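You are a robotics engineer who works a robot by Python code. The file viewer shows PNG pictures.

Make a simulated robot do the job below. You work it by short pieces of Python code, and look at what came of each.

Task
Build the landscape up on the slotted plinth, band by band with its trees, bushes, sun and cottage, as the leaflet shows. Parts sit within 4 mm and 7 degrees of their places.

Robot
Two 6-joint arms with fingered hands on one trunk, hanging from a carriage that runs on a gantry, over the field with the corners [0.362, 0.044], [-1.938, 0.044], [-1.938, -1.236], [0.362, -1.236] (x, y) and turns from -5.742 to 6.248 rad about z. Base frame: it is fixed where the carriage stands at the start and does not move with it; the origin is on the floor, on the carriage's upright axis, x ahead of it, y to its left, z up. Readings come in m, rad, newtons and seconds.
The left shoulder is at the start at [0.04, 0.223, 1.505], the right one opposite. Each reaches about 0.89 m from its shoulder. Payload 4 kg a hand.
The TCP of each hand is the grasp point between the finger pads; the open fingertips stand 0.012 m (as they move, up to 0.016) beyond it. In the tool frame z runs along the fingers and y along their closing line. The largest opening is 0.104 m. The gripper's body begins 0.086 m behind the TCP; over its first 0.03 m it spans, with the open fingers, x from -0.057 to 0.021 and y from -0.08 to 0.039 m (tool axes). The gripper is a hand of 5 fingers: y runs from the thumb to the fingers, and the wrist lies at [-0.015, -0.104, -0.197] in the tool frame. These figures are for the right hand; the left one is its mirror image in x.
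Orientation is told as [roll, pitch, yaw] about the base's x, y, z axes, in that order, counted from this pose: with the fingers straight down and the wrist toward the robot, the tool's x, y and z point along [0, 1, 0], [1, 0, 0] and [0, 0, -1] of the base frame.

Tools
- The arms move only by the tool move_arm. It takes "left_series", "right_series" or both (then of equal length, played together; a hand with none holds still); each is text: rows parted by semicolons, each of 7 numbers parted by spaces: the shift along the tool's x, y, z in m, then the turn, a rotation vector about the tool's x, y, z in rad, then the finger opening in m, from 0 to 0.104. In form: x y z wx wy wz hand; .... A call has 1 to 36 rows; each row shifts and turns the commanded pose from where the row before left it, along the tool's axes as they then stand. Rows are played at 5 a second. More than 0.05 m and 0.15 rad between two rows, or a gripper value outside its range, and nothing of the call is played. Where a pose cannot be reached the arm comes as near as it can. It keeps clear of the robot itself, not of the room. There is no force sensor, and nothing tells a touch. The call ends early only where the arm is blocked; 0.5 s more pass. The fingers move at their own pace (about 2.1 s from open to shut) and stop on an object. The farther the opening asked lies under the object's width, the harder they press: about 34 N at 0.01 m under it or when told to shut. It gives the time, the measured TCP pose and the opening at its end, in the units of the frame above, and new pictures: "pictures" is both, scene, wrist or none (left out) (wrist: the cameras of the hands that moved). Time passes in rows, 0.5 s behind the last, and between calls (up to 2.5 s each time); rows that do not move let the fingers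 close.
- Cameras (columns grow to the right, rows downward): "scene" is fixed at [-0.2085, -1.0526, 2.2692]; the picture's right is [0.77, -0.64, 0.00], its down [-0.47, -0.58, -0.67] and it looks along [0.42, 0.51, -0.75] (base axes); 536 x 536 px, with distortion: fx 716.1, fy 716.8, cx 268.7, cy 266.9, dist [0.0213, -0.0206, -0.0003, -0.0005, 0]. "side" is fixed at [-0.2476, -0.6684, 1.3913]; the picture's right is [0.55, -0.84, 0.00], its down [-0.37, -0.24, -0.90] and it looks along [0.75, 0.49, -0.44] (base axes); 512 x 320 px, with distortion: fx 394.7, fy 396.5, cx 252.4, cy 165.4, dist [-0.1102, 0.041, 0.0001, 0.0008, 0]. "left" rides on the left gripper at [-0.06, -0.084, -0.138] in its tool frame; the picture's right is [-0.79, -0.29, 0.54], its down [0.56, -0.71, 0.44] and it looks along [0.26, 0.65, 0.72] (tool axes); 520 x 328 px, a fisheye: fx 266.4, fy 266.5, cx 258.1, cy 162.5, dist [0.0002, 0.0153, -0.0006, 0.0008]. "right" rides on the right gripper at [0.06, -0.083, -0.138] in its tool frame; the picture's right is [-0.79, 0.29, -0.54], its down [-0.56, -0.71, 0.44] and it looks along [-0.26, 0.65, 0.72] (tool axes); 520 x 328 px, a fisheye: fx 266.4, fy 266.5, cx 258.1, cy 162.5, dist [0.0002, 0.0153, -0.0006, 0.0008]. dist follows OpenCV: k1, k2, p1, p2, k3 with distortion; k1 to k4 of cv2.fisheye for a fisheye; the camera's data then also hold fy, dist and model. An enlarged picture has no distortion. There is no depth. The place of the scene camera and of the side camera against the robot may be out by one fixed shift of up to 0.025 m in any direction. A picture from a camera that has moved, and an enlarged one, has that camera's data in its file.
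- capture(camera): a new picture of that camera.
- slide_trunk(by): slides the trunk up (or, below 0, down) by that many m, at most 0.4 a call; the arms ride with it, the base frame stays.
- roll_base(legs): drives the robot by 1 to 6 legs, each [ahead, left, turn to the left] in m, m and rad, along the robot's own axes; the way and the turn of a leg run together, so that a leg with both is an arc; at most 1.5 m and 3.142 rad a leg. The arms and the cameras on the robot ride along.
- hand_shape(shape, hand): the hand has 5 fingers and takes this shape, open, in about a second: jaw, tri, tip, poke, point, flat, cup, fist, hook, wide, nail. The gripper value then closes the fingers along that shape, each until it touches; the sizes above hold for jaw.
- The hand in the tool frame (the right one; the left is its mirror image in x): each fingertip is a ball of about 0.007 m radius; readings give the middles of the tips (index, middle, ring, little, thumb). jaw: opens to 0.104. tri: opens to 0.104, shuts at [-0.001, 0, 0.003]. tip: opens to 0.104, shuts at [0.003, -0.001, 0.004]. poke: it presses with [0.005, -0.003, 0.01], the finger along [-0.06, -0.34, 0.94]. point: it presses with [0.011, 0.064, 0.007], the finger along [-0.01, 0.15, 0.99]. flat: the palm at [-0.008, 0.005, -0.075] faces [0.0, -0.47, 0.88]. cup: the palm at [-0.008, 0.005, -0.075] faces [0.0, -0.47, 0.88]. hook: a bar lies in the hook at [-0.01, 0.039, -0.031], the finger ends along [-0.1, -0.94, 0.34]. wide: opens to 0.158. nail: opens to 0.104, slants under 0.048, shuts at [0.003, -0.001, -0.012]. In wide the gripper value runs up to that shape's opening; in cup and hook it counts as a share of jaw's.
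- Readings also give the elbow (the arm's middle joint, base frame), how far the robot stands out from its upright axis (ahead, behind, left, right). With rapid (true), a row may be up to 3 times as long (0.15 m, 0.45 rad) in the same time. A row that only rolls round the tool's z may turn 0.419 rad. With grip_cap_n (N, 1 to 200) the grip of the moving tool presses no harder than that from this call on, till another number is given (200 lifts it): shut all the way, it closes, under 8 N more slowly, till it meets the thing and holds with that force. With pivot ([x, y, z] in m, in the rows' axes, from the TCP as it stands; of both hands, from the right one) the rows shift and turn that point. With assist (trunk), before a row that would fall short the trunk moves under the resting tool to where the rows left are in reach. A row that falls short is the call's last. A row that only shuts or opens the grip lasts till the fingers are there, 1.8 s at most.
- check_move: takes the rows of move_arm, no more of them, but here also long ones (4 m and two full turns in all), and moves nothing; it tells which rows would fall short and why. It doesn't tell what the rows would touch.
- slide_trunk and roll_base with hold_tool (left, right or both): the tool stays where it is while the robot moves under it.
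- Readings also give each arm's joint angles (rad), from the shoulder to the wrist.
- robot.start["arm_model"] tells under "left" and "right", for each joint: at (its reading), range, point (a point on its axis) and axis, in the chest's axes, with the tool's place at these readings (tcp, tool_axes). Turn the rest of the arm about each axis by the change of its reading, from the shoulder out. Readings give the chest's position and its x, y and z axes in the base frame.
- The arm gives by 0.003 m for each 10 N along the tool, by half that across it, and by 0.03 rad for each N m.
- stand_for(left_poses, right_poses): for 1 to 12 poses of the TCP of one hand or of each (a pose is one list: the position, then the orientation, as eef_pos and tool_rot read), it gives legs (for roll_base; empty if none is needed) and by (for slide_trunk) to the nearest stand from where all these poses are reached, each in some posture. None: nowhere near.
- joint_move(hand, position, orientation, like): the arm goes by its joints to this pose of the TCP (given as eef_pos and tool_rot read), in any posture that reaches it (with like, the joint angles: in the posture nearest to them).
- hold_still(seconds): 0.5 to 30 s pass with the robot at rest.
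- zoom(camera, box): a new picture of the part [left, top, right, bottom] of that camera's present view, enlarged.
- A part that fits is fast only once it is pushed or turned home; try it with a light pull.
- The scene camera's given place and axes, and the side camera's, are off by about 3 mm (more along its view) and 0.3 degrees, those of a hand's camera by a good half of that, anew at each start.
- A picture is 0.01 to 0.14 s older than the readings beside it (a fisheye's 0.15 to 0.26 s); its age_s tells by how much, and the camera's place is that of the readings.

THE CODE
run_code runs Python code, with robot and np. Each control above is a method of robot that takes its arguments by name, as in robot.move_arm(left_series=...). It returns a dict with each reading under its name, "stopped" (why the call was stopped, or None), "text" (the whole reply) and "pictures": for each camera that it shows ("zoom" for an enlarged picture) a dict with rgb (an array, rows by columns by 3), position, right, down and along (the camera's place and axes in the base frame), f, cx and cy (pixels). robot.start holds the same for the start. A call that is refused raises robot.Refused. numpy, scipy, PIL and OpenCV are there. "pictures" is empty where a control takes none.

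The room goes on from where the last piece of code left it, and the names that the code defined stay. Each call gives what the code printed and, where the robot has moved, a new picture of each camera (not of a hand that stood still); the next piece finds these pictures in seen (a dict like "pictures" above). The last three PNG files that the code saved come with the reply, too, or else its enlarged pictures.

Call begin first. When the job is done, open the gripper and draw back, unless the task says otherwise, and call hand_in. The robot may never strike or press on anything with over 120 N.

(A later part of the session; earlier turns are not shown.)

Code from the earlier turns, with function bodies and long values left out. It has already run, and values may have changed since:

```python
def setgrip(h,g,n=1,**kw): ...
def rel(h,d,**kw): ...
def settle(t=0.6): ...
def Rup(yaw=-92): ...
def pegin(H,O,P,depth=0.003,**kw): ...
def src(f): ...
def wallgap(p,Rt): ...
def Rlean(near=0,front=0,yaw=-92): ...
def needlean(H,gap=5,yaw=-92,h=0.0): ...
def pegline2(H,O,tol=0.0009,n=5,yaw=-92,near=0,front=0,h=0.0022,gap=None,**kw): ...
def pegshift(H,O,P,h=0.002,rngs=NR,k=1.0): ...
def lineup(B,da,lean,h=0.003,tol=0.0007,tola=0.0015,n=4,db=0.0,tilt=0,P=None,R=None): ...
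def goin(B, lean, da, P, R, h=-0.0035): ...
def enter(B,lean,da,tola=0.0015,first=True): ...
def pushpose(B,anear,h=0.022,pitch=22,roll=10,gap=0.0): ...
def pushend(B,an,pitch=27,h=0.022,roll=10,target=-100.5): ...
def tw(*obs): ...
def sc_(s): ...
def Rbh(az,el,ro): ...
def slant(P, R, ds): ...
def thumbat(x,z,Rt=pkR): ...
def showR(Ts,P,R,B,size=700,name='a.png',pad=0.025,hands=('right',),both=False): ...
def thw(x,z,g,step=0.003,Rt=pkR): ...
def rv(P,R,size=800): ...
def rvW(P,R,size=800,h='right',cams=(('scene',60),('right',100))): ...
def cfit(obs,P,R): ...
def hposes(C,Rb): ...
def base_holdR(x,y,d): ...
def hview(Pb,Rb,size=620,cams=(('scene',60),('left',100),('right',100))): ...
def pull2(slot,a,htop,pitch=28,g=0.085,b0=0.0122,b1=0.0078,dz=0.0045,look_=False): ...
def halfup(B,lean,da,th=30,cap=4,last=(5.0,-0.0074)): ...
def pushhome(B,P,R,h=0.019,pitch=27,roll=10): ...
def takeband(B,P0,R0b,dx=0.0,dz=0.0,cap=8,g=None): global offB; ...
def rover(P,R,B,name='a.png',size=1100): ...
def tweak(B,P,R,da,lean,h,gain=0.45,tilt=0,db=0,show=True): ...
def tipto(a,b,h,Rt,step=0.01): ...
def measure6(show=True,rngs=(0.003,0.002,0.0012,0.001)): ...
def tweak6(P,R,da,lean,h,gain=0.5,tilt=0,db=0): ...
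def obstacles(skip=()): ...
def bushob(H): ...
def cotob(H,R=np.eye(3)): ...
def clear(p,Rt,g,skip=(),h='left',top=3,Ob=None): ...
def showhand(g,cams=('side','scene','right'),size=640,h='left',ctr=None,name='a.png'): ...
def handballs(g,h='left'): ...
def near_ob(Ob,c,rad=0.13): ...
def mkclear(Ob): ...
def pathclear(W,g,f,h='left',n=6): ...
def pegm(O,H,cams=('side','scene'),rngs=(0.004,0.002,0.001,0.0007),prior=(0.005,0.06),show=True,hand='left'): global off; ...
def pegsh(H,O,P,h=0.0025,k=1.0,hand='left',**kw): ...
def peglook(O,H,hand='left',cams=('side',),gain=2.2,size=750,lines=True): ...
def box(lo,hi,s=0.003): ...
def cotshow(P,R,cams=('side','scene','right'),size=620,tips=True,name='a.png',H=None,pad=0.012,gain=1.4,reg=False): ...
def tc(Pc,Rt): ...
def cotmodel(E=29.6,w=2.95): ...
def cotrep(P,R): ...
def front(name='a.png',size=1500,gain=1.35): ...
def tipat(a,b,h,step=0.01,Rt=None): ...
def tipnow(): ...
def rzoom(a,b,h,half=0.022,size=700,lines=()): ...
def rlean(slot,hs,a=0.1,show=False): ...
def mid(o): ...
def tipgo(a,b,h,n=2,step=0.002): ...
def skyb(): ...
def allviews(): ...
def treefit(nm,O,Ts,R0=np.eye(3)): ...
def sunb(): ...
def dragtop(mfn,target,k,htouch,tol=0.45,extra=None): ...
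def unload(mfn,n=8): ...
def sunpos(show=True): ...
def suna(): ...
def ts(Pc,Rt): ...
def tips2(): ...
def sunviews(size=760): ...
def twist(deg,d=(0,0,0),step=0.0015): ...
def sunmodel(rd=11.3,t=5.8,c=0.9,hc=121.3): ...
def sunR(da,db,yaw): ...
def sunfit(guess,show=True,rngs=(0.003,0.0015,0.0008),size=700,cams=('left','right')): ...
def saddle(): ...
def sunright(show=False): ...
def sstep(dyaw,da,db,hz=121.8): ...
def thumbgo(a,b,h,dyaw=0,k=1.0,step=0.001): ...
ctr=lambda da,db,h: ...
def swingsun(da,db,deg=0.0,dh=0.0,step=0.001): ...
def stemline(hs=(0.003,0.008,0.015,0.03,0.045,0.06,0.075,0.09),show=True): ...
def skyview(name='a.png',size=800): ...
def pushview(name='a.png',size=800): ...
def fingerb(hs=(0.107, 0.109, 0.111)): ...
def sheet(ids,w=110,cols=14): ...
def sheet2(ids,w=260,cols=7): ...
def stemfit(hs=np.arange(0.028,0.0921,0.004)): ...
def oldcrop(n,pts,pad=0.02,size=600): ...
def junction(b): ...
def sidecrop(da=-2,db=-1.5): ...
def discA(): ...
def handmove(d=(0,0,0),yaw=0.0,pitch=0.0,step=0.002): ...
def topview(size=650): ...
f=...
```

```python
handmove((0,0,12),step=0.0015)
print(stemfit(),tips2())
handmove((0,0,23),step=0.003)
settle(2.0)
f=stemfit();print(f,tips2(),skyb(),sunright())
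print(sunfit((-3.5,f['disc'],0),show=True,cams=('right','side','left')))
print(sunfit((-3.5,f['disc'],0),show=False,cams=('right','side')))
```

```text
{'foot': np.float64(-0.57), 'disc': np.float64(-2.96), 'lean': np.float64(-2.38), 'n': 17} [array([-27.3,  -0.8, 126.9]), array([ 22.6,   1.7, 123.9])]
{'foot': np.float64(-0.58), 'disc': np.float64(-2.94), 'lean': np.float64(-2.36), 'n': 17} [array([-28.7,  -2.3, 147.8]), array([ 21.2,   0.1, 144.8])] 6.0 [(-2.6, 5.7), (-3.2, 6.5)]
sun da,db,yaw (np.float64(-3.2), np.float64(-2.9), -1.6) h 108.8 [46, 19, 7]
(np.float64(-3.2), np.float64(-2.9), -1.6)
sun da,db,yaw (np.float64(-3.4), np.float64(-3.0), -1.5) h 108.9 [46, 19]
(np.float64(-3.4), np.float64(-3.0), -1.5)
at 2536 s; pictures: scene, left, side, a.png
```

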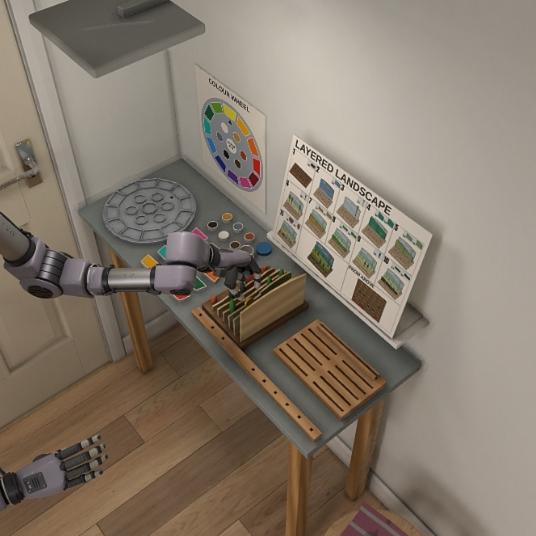

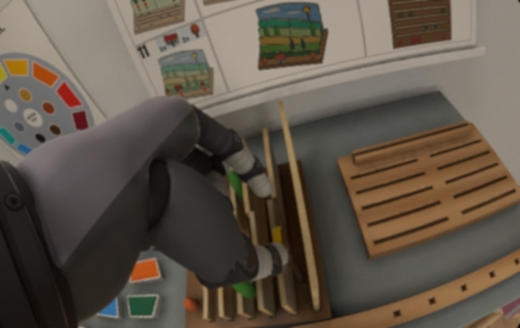

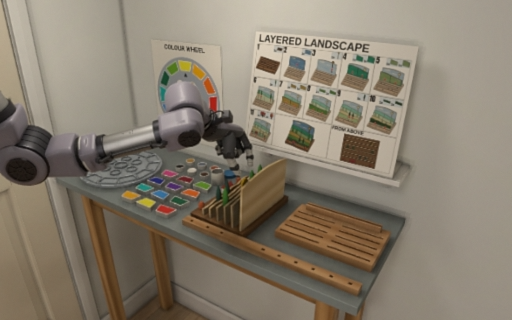

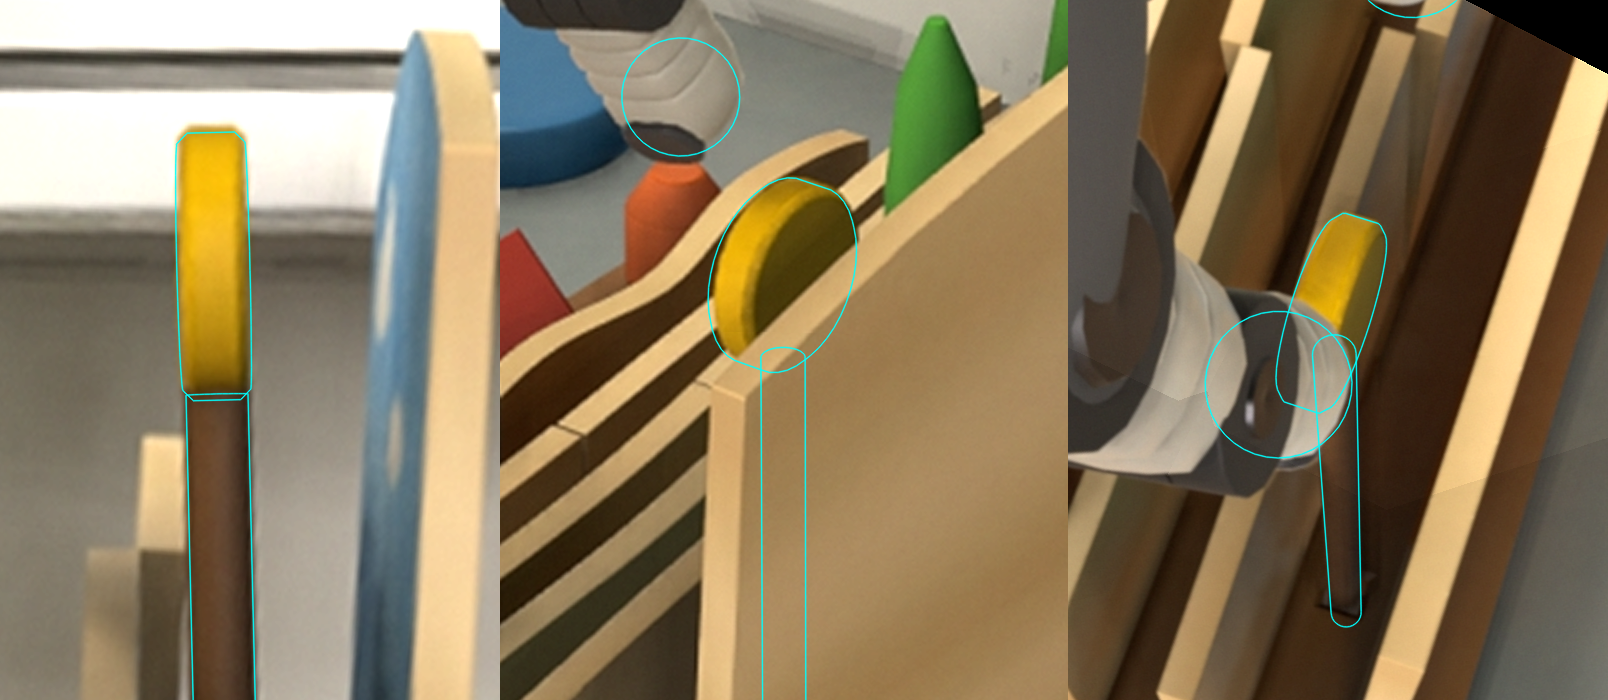

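```python
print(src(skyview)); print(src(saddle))
setgrip('left',0.003,grip_cap_n=10);settle(1.0)
print(tips2())
t=tips2();m=(t[0]+t[1])/2
handmove((0-m[0],19-m[1],145-m[2]),step=0.004)
print(tips2(),skyb())
skyview()
```

```text
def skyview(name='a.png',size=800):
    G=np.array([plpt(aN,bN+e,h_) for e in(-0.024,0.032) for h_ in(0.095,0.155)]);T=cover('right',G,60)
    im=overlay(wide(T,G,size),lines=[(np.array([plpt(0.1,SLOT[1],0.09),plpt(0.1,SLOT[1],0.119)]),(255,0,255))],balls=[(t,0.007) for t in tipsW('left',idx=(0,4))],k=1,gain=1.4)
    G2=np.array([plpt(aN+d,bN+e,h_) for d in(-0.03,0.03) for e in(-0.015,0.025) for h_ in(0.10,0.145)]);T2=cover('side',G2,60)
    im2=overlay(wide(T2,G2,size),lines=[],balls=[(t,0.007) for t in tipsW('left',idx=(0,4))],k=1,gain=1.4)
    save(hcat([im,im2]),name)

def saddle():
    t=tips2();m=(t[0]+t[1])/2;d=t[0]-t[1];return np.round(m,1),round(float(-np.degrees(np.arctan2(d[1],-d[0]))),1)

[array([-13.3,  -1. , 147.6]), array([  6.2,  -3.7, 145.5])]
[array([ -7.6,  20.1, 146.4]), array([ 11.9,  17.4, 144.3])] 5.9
at 2541 s; pictures: scene, left, side, a.png
```

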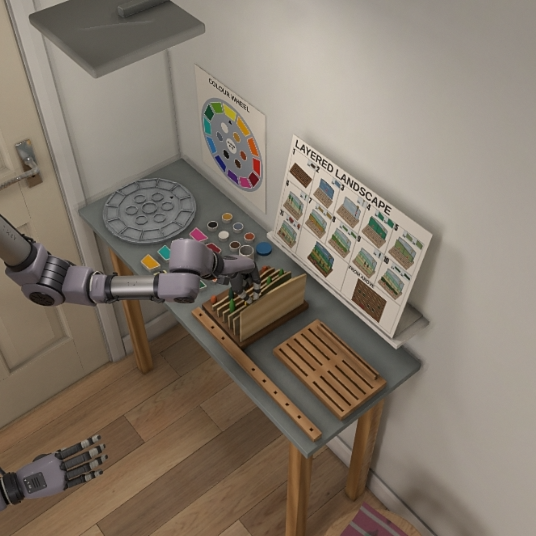

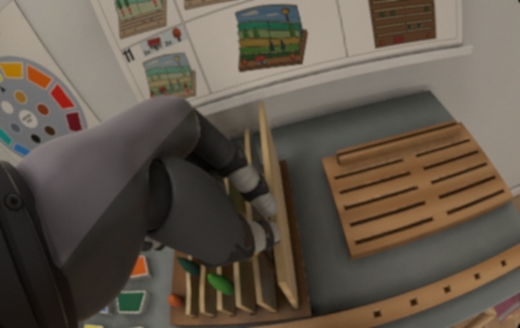

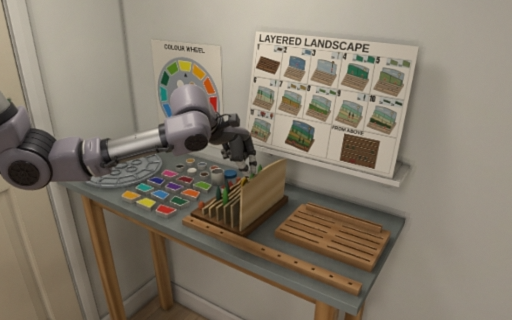

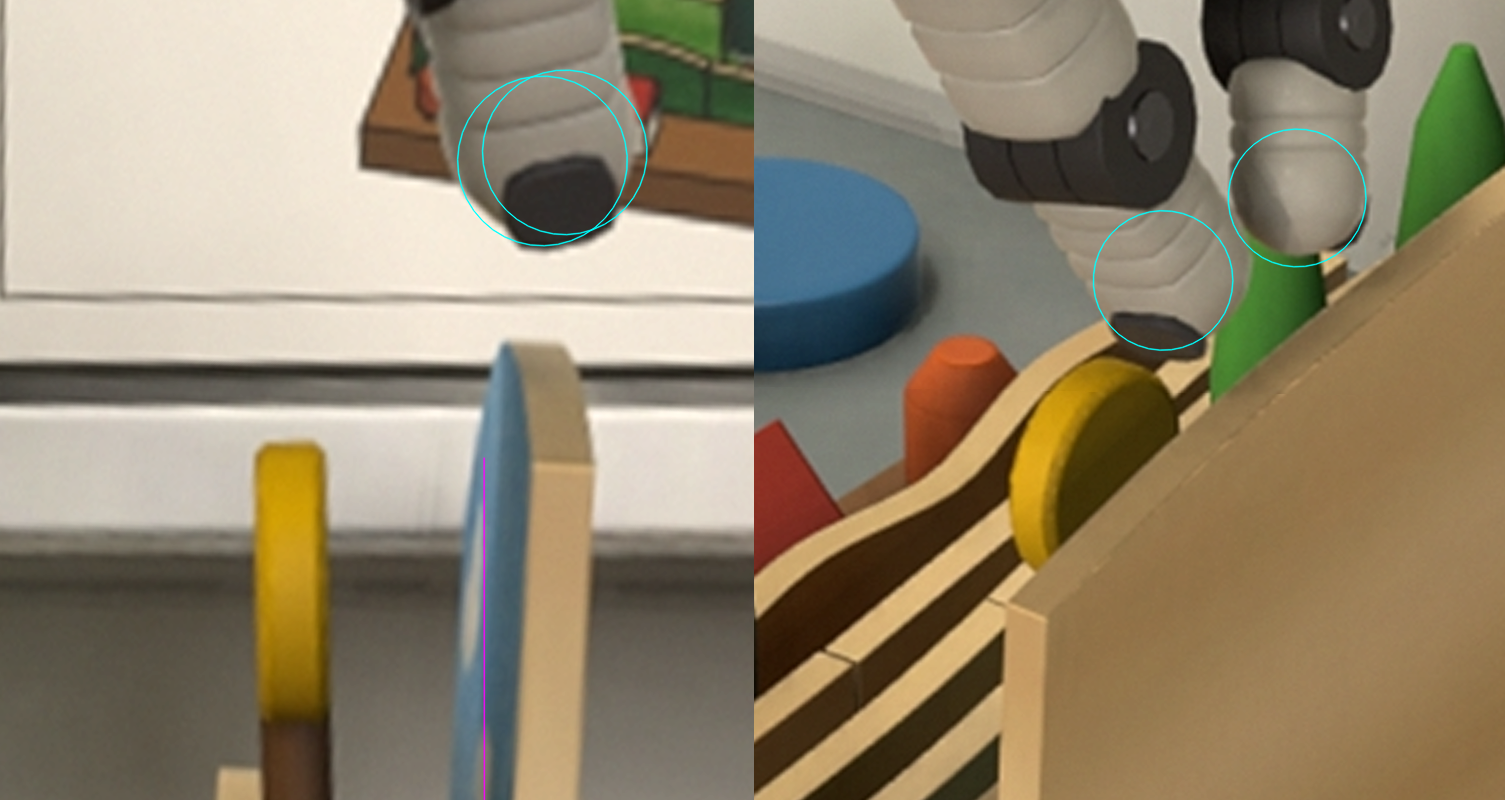

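```python
handmove((0,0,-9),step=0.002)
print(tips2(),skyb())
skyview()
```

```text
[array([ -8.2,  18.8, 138. ]), array([ 11.3,  16.2, 135.9])] 5.9
at 2543 s; pictures: scene, left, side, a.png
```

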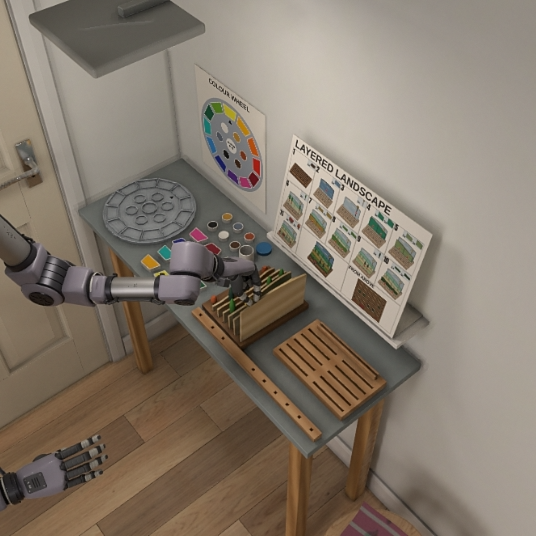

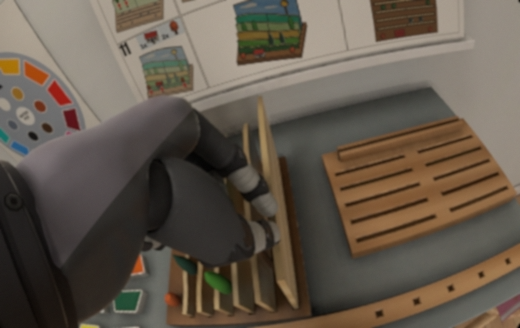

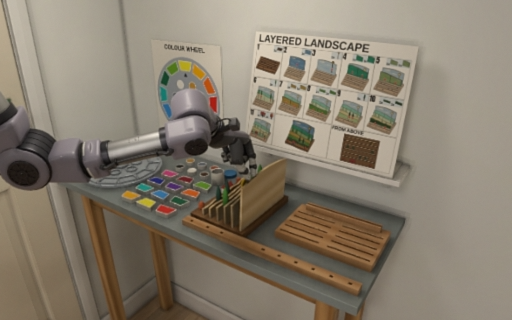

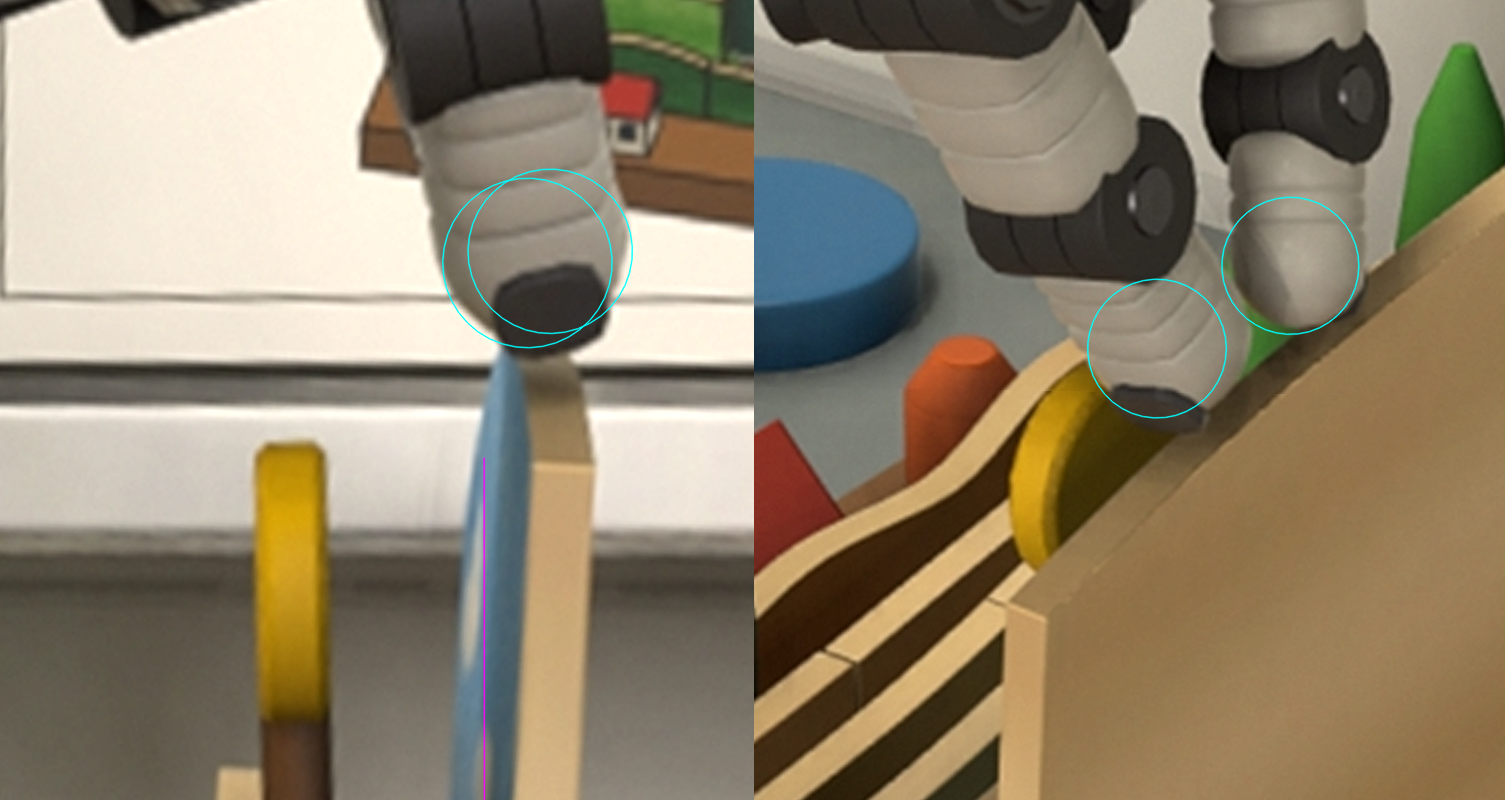

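```python
handmove((0,0.5,-3.5),step=0.0008)
print(tips2(),skyb())
skyview()
```

```text
[array([ -8.4,  20.2, 136.1]), array([ 11.1,  17.6, 134. ])] 6.5
at 2545 s; pictures: scene, side, a.png
```

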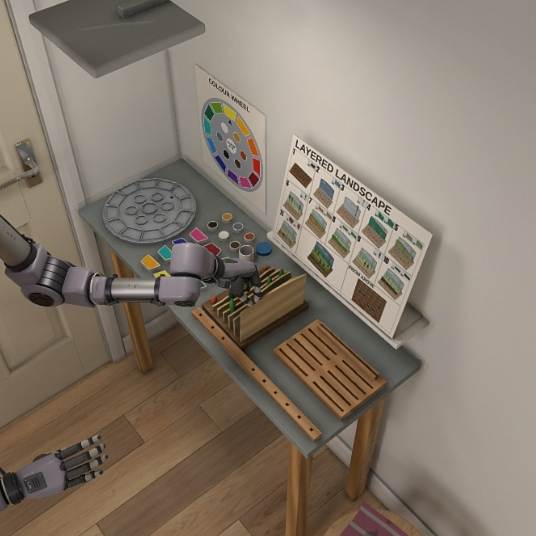

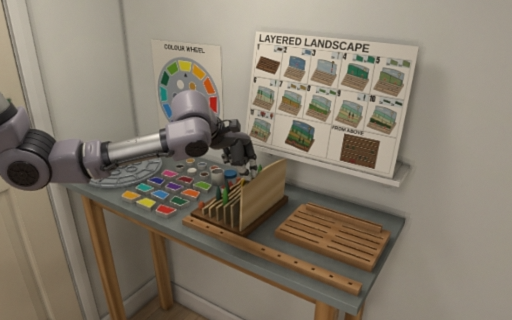

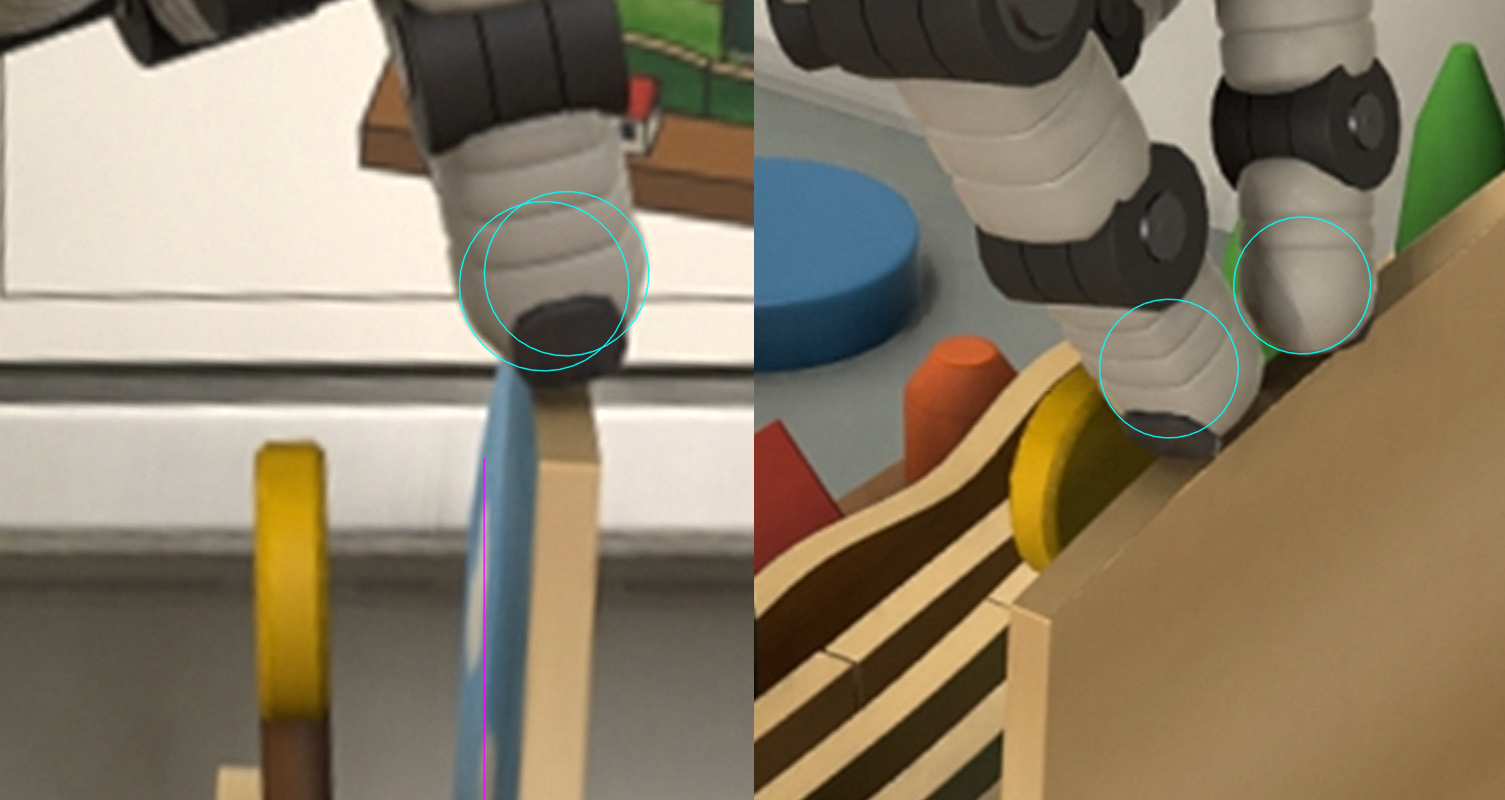

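```python
for k in range(6):
    s=skyb()
    if s<0.15: break
    d=-min(2.5,(s+0.15)*1.12)
    if abs(d)<0.5: d=-0.5
    handmove((0,d,0),step=0.0006)
    print(round(d,2),skyb(),tips2(),stemfit()['disc'])
skyview()
```

```text
-2.5 3.9 [array([ -9.1,  17.8, 135.5]), array([ 10.4,  15.2, 133.4])] -2.97
-2.5 1.2 [array([ -7.5,  15.5, 135.2]), array([ 12. ,  12.8, 133.1])] -3.07
-1.62 -0.2 [array([ -7.8,  14.3, 134. ]), array([ 11.7,  11.6, 131.9])] -3.11
at 2550 s; pictures: scene, left, side, a.png
```

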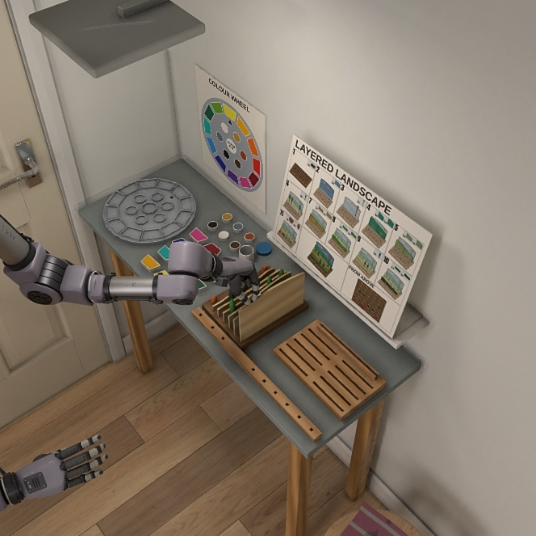

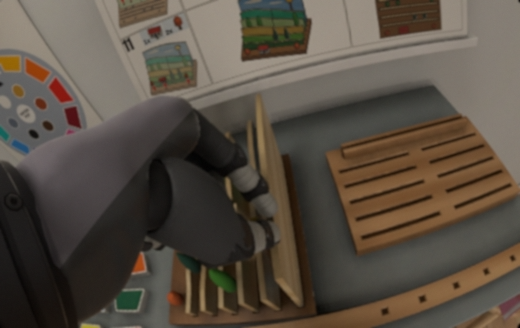

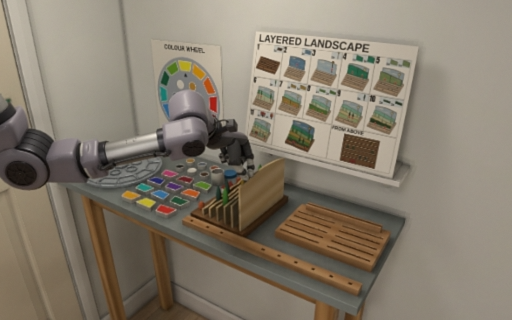

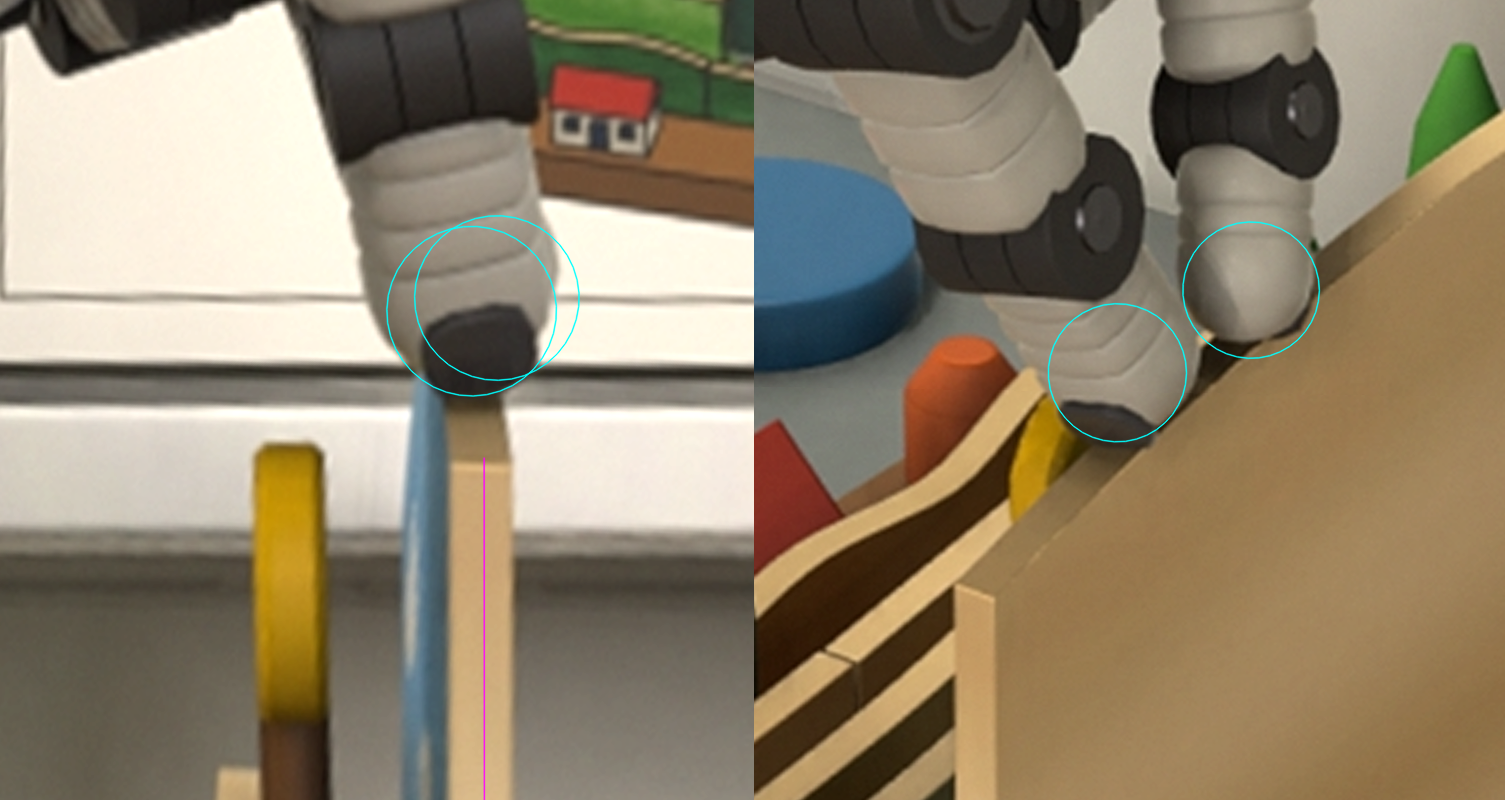

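```python
out=[]
for k in range(8):
    rel('left',[0,0,0.0006],step=0.0003)
    out.append(skyb())
print(out)
handmove((0,0,10),step=0.001)
settle(2.0)
print(skyb(),stemfit(),tips2())
skyview()
```

```text
left at [ 0.4309 -0.2112  0.9567] meas-cmd [-0.2  7.6 -0.8] [-0.13 -0.08 -0.25] open 0.004
left at [ 0.4296 -0.2109  0.9573] meas-cmd [-1.5  7.9 -0.8] [-0.13 -0.08 -0.25] open 0.003
left at [ 0.4312 -0.2113  0.959 ] meas-cmd [0.1 7.5 0.3] [-0.13 -0.08 -0.25] open 0.003
left at [ 0.4309 -0.2114  0.9597] meas-cmd [-0.2  7.4  0.4] [-0.13 -0.08 -0.25] open 0.003
left at [ 0.4311 -0.2114  0.9597] meas-cmd [ 0.   7.4 -0.2] [-0.13 -0.08 -0.25] open 0.003
left at [ 0.4305 -0.2118  0.9609] meas-cmd [-0.6  7.   0.4] [-0.13 -0.08 -0.25] open 0.003
left at [ 0.4303 -0.2116  0.9622] meas-cmd [-0.8  7.2  1.1] [-0.13 -0.08 -0.25] open 0.003
left at [ 0.4304 -0.2116  0.9623] meas-cmd [-0.7  7.2  0.6] [-0.13 -0.08 -0.25] open 0.003
[-0.1, -0.2, -0.4, 5.9, 5.9, 5.8, 5.9, 5.8]
6.0 {'foot': np.float64(-0.55), 'disc': np.float64(-3.08), 'lean': np.float64(-2.53), 'n': 17} [array([ -6.9,  13.3, 150.1]), array([ 12.4,  10.9, 147.3])]
at 2561 s; pictures: scene, left, side, a.png
```

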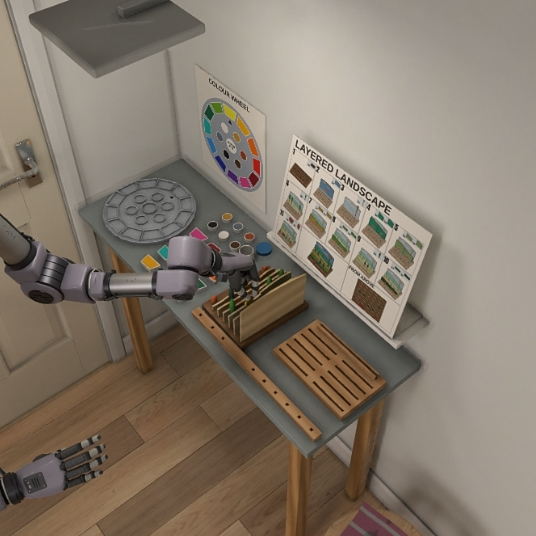

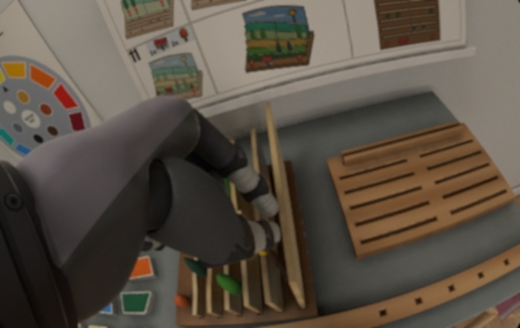

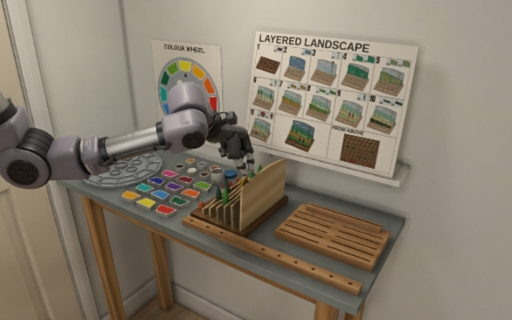

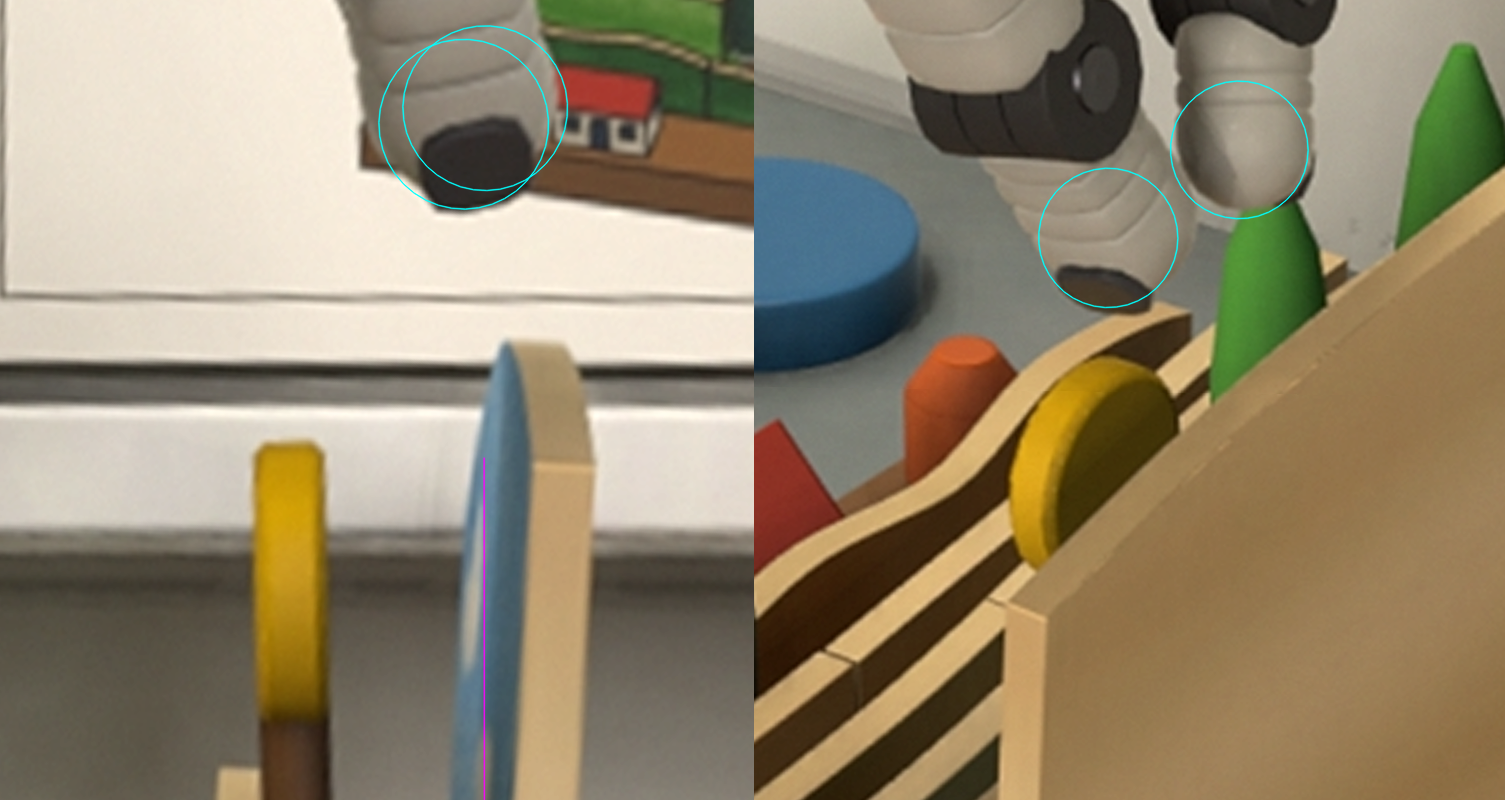

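```python
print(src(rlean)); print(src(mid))
hs=[0.01,0.03,0.05,0.07,0.09,0.11]
r=rlean(1,hs);print(r,mid(r))
```

```text
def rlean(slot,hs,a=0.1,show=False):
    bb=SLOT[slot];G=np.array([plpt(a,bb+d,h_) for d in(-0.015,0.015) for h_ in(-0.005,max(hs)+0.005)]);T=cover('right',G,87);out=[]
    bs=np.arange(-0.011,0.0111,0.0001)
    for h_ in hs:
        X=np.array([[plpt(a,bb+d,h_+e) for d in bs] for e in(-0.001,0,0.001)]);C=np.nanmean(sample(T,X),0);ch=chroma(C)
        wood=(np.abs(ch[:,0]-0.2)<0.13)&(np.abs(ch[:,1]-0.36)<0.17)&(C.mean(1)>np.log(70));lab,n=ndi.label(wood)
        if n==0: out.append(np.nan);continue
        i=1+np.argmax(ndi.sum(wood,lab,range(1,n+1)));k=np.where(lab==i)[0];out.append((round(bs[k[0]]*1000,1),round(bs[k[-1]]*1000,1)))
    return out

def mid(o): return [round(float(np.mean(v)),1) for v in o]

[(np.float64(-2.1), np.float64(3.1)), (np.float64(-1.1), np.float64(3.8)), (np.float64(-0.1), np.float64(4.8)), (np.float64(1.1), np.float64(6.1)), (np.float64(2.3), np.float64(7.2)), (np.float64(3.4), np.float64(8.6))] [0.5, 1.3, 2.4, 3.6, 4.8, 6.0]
at 2561 s; pictures: 7524_zoom.png
```

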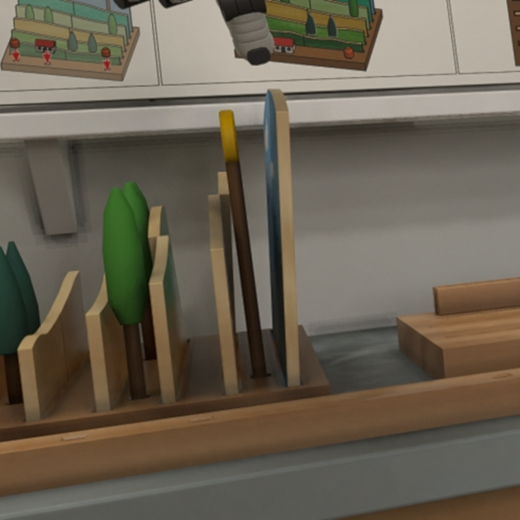

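```python
t=tips2();m=(t[0]+t[1])/2
handmove((1.5-m[0],17.8-m[1],141-m[2]),step=0.002)
print(tips2(),skyb())
handmove((0,0,-4),step=0.0008)
print(tips2(),skyb())
skyview()
```

```text
[array([ -8.6,  20. , 143.4]), array([ 10.7,  17.7, 140.6])] 6.0
[array([ -7.9,  20. , 138.7]), array([ 11.4,  17.7, 135.9])] 5.9
at 2565 s; pictures: scene, left, side, a.png
```

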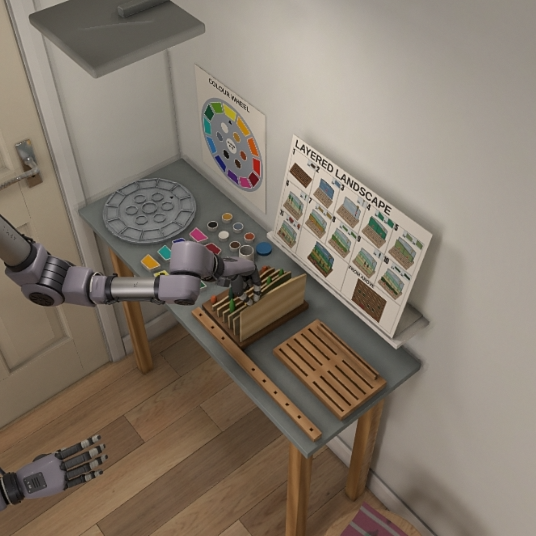

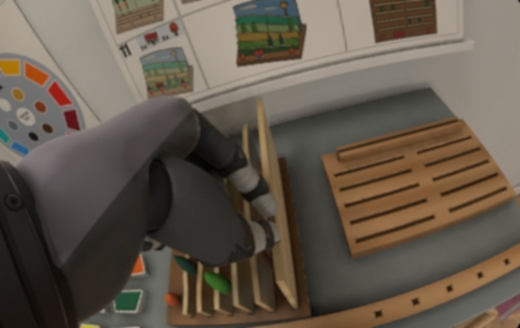

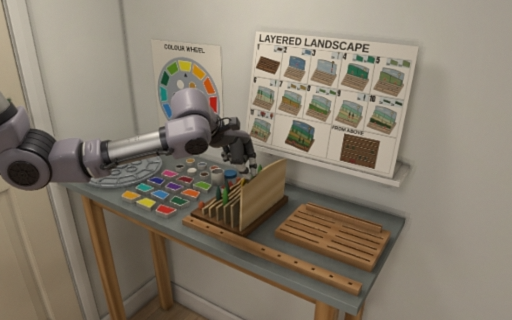

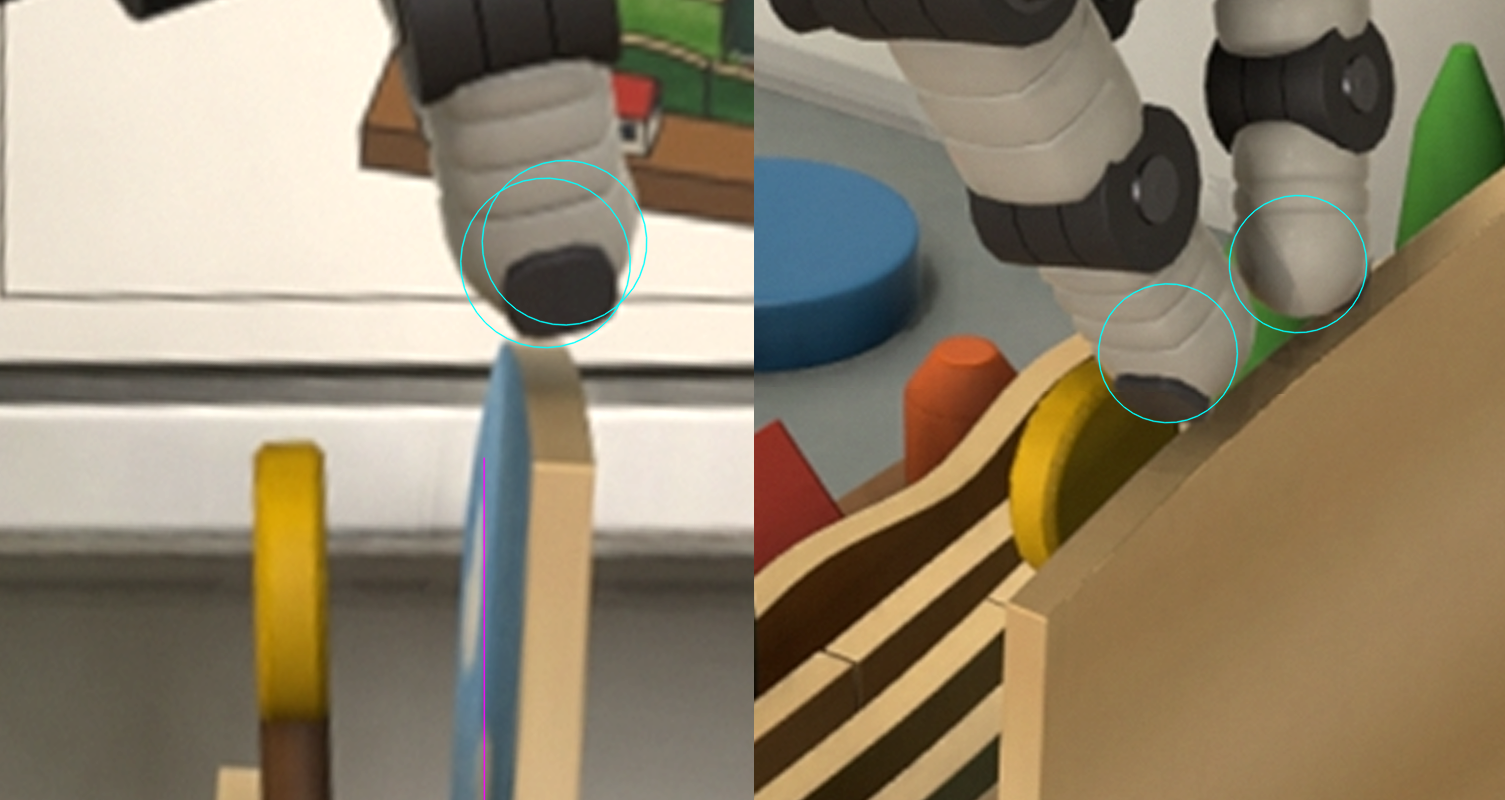

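```python
handmove((0,-0.5,-4.8),step=0.0007)
print(tips2(),skyb())
for k in range(6):
    s=skyb()
    if s<-0.6: break
    d=-min(2.5,(s+0.9)*1.05)
    if abs(d)<0.4: d=-0.4
    handmove((0,d,0),step=0.0006)
    print(round(d,2),mid(rlean(1,hs)),tips2(),stemfit()['disc'])
    if k==0 and skyb()>5.3: print('no grip');break
skyview()
```

```text
[array([ -7.9,  20.3, 137.1]), array([ 11.4,  18. , 134.3])] 6.5
-2.5 [0.3, 1.1, 2.0, 3.0, 4.0, 5.2] [array([ -7. ,  17.8, 133.5]), array([ 11.1,  15. , 131.4])] -3.22
-2.5 [0.4, 1.3, 2.4, 3.5, 4.7, 5.9] [array([ -8.9,  14.6, 135.2]), array([ 10.5,  12.4, 133. ])] -3.16
-2.5 [0.4, 1.4, 2.5, 3.5, 4.8, 5.9] [array([ -7.7,  10. , 134.8]), array([ 11.7,   7.8, 132.6])] -3.14
-2.5 [0.6, 1.4, 2.5, 3.6, 4.7, 6.0] [array([ -8.7,   7.5, 136.2]), array([ 10.7,   5.3, 134. ])] -3.13
-2.5 [0.5, 1.3, 2.4, 3.6, 4.8, 5.9] [array([ -7.4,   5.9, 135. ]), array([ 12. ,   3.7, 132.8])] -3.17
-2.5 [0.5, 1.3, 2.4, 3.5, 4.8, 5.9] [array([ -7.5,   3.7, 134.4]), array([ 11.9,   1.5, 132.2])] -3.17
at 2579 s; pictures: scene, left, side, a.png
```

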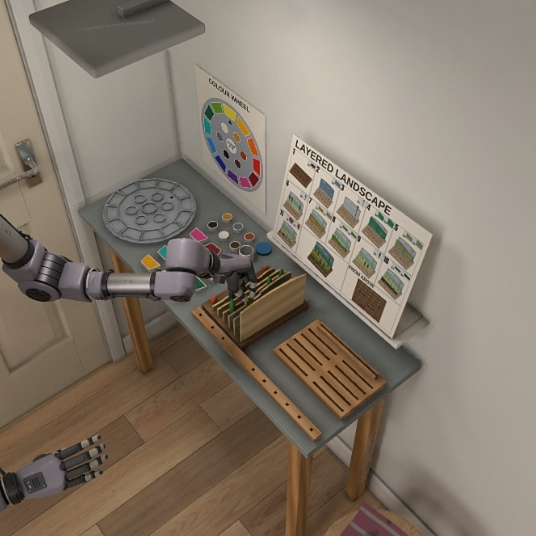

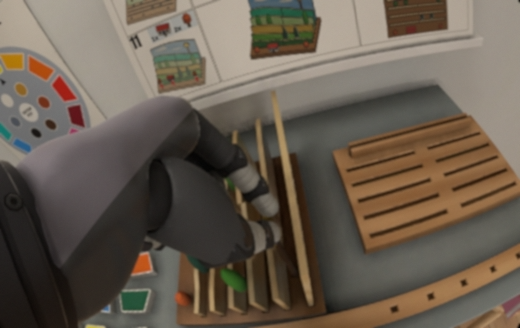

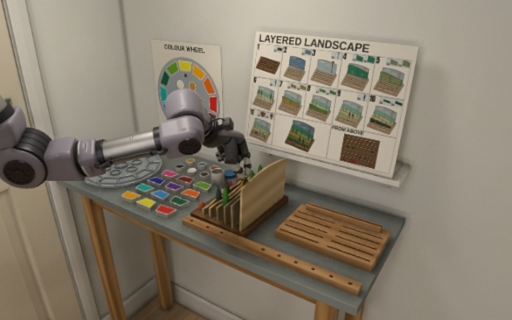

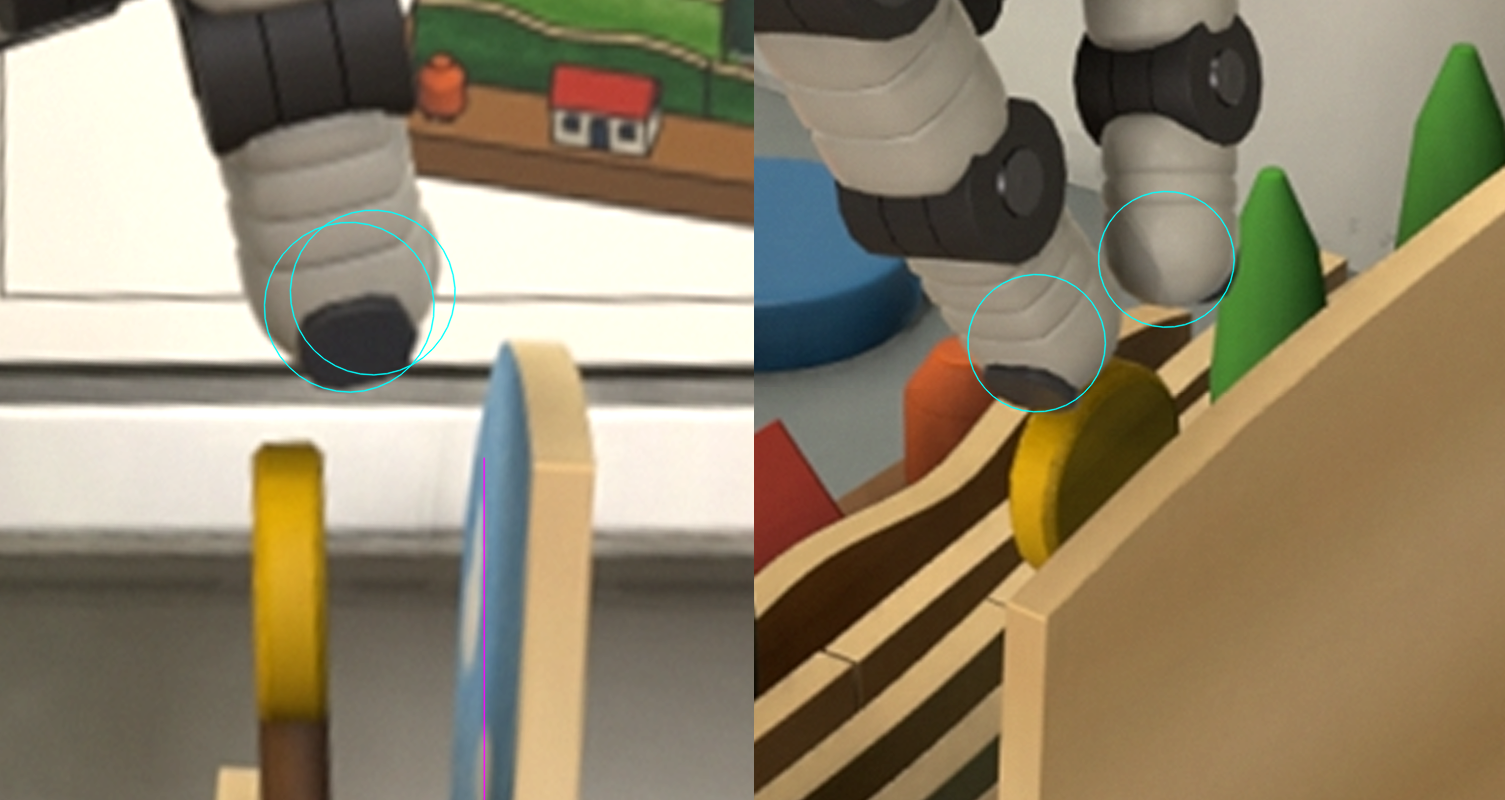

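```python
handmove((0,0,9),step=0.002)
t=tips2();m=(t[0]+t[1])/2
handmove((0,17.2,0),step=0.003)
print(tips2(),skyb())
handmove((0,0,-5),step=0.001)
print(tips2(),skyb(),stemfit())
skyview()
```

```text
[array([ -7.6,  20.9, 144.2]), array([ 11.8,  18.7, 142. ])] 5.9
[array([ -7.4,  19.5, 139.6]), array([ 12. ,  17.3, 137.4])] 5.9 {'foot': np.float64(-0.53), 'disc': np.float64(-3.17), 'lean': np.float64(-2.63), 'n': 17}
at 2585 s; pictures: scene, left, side, a.png
```

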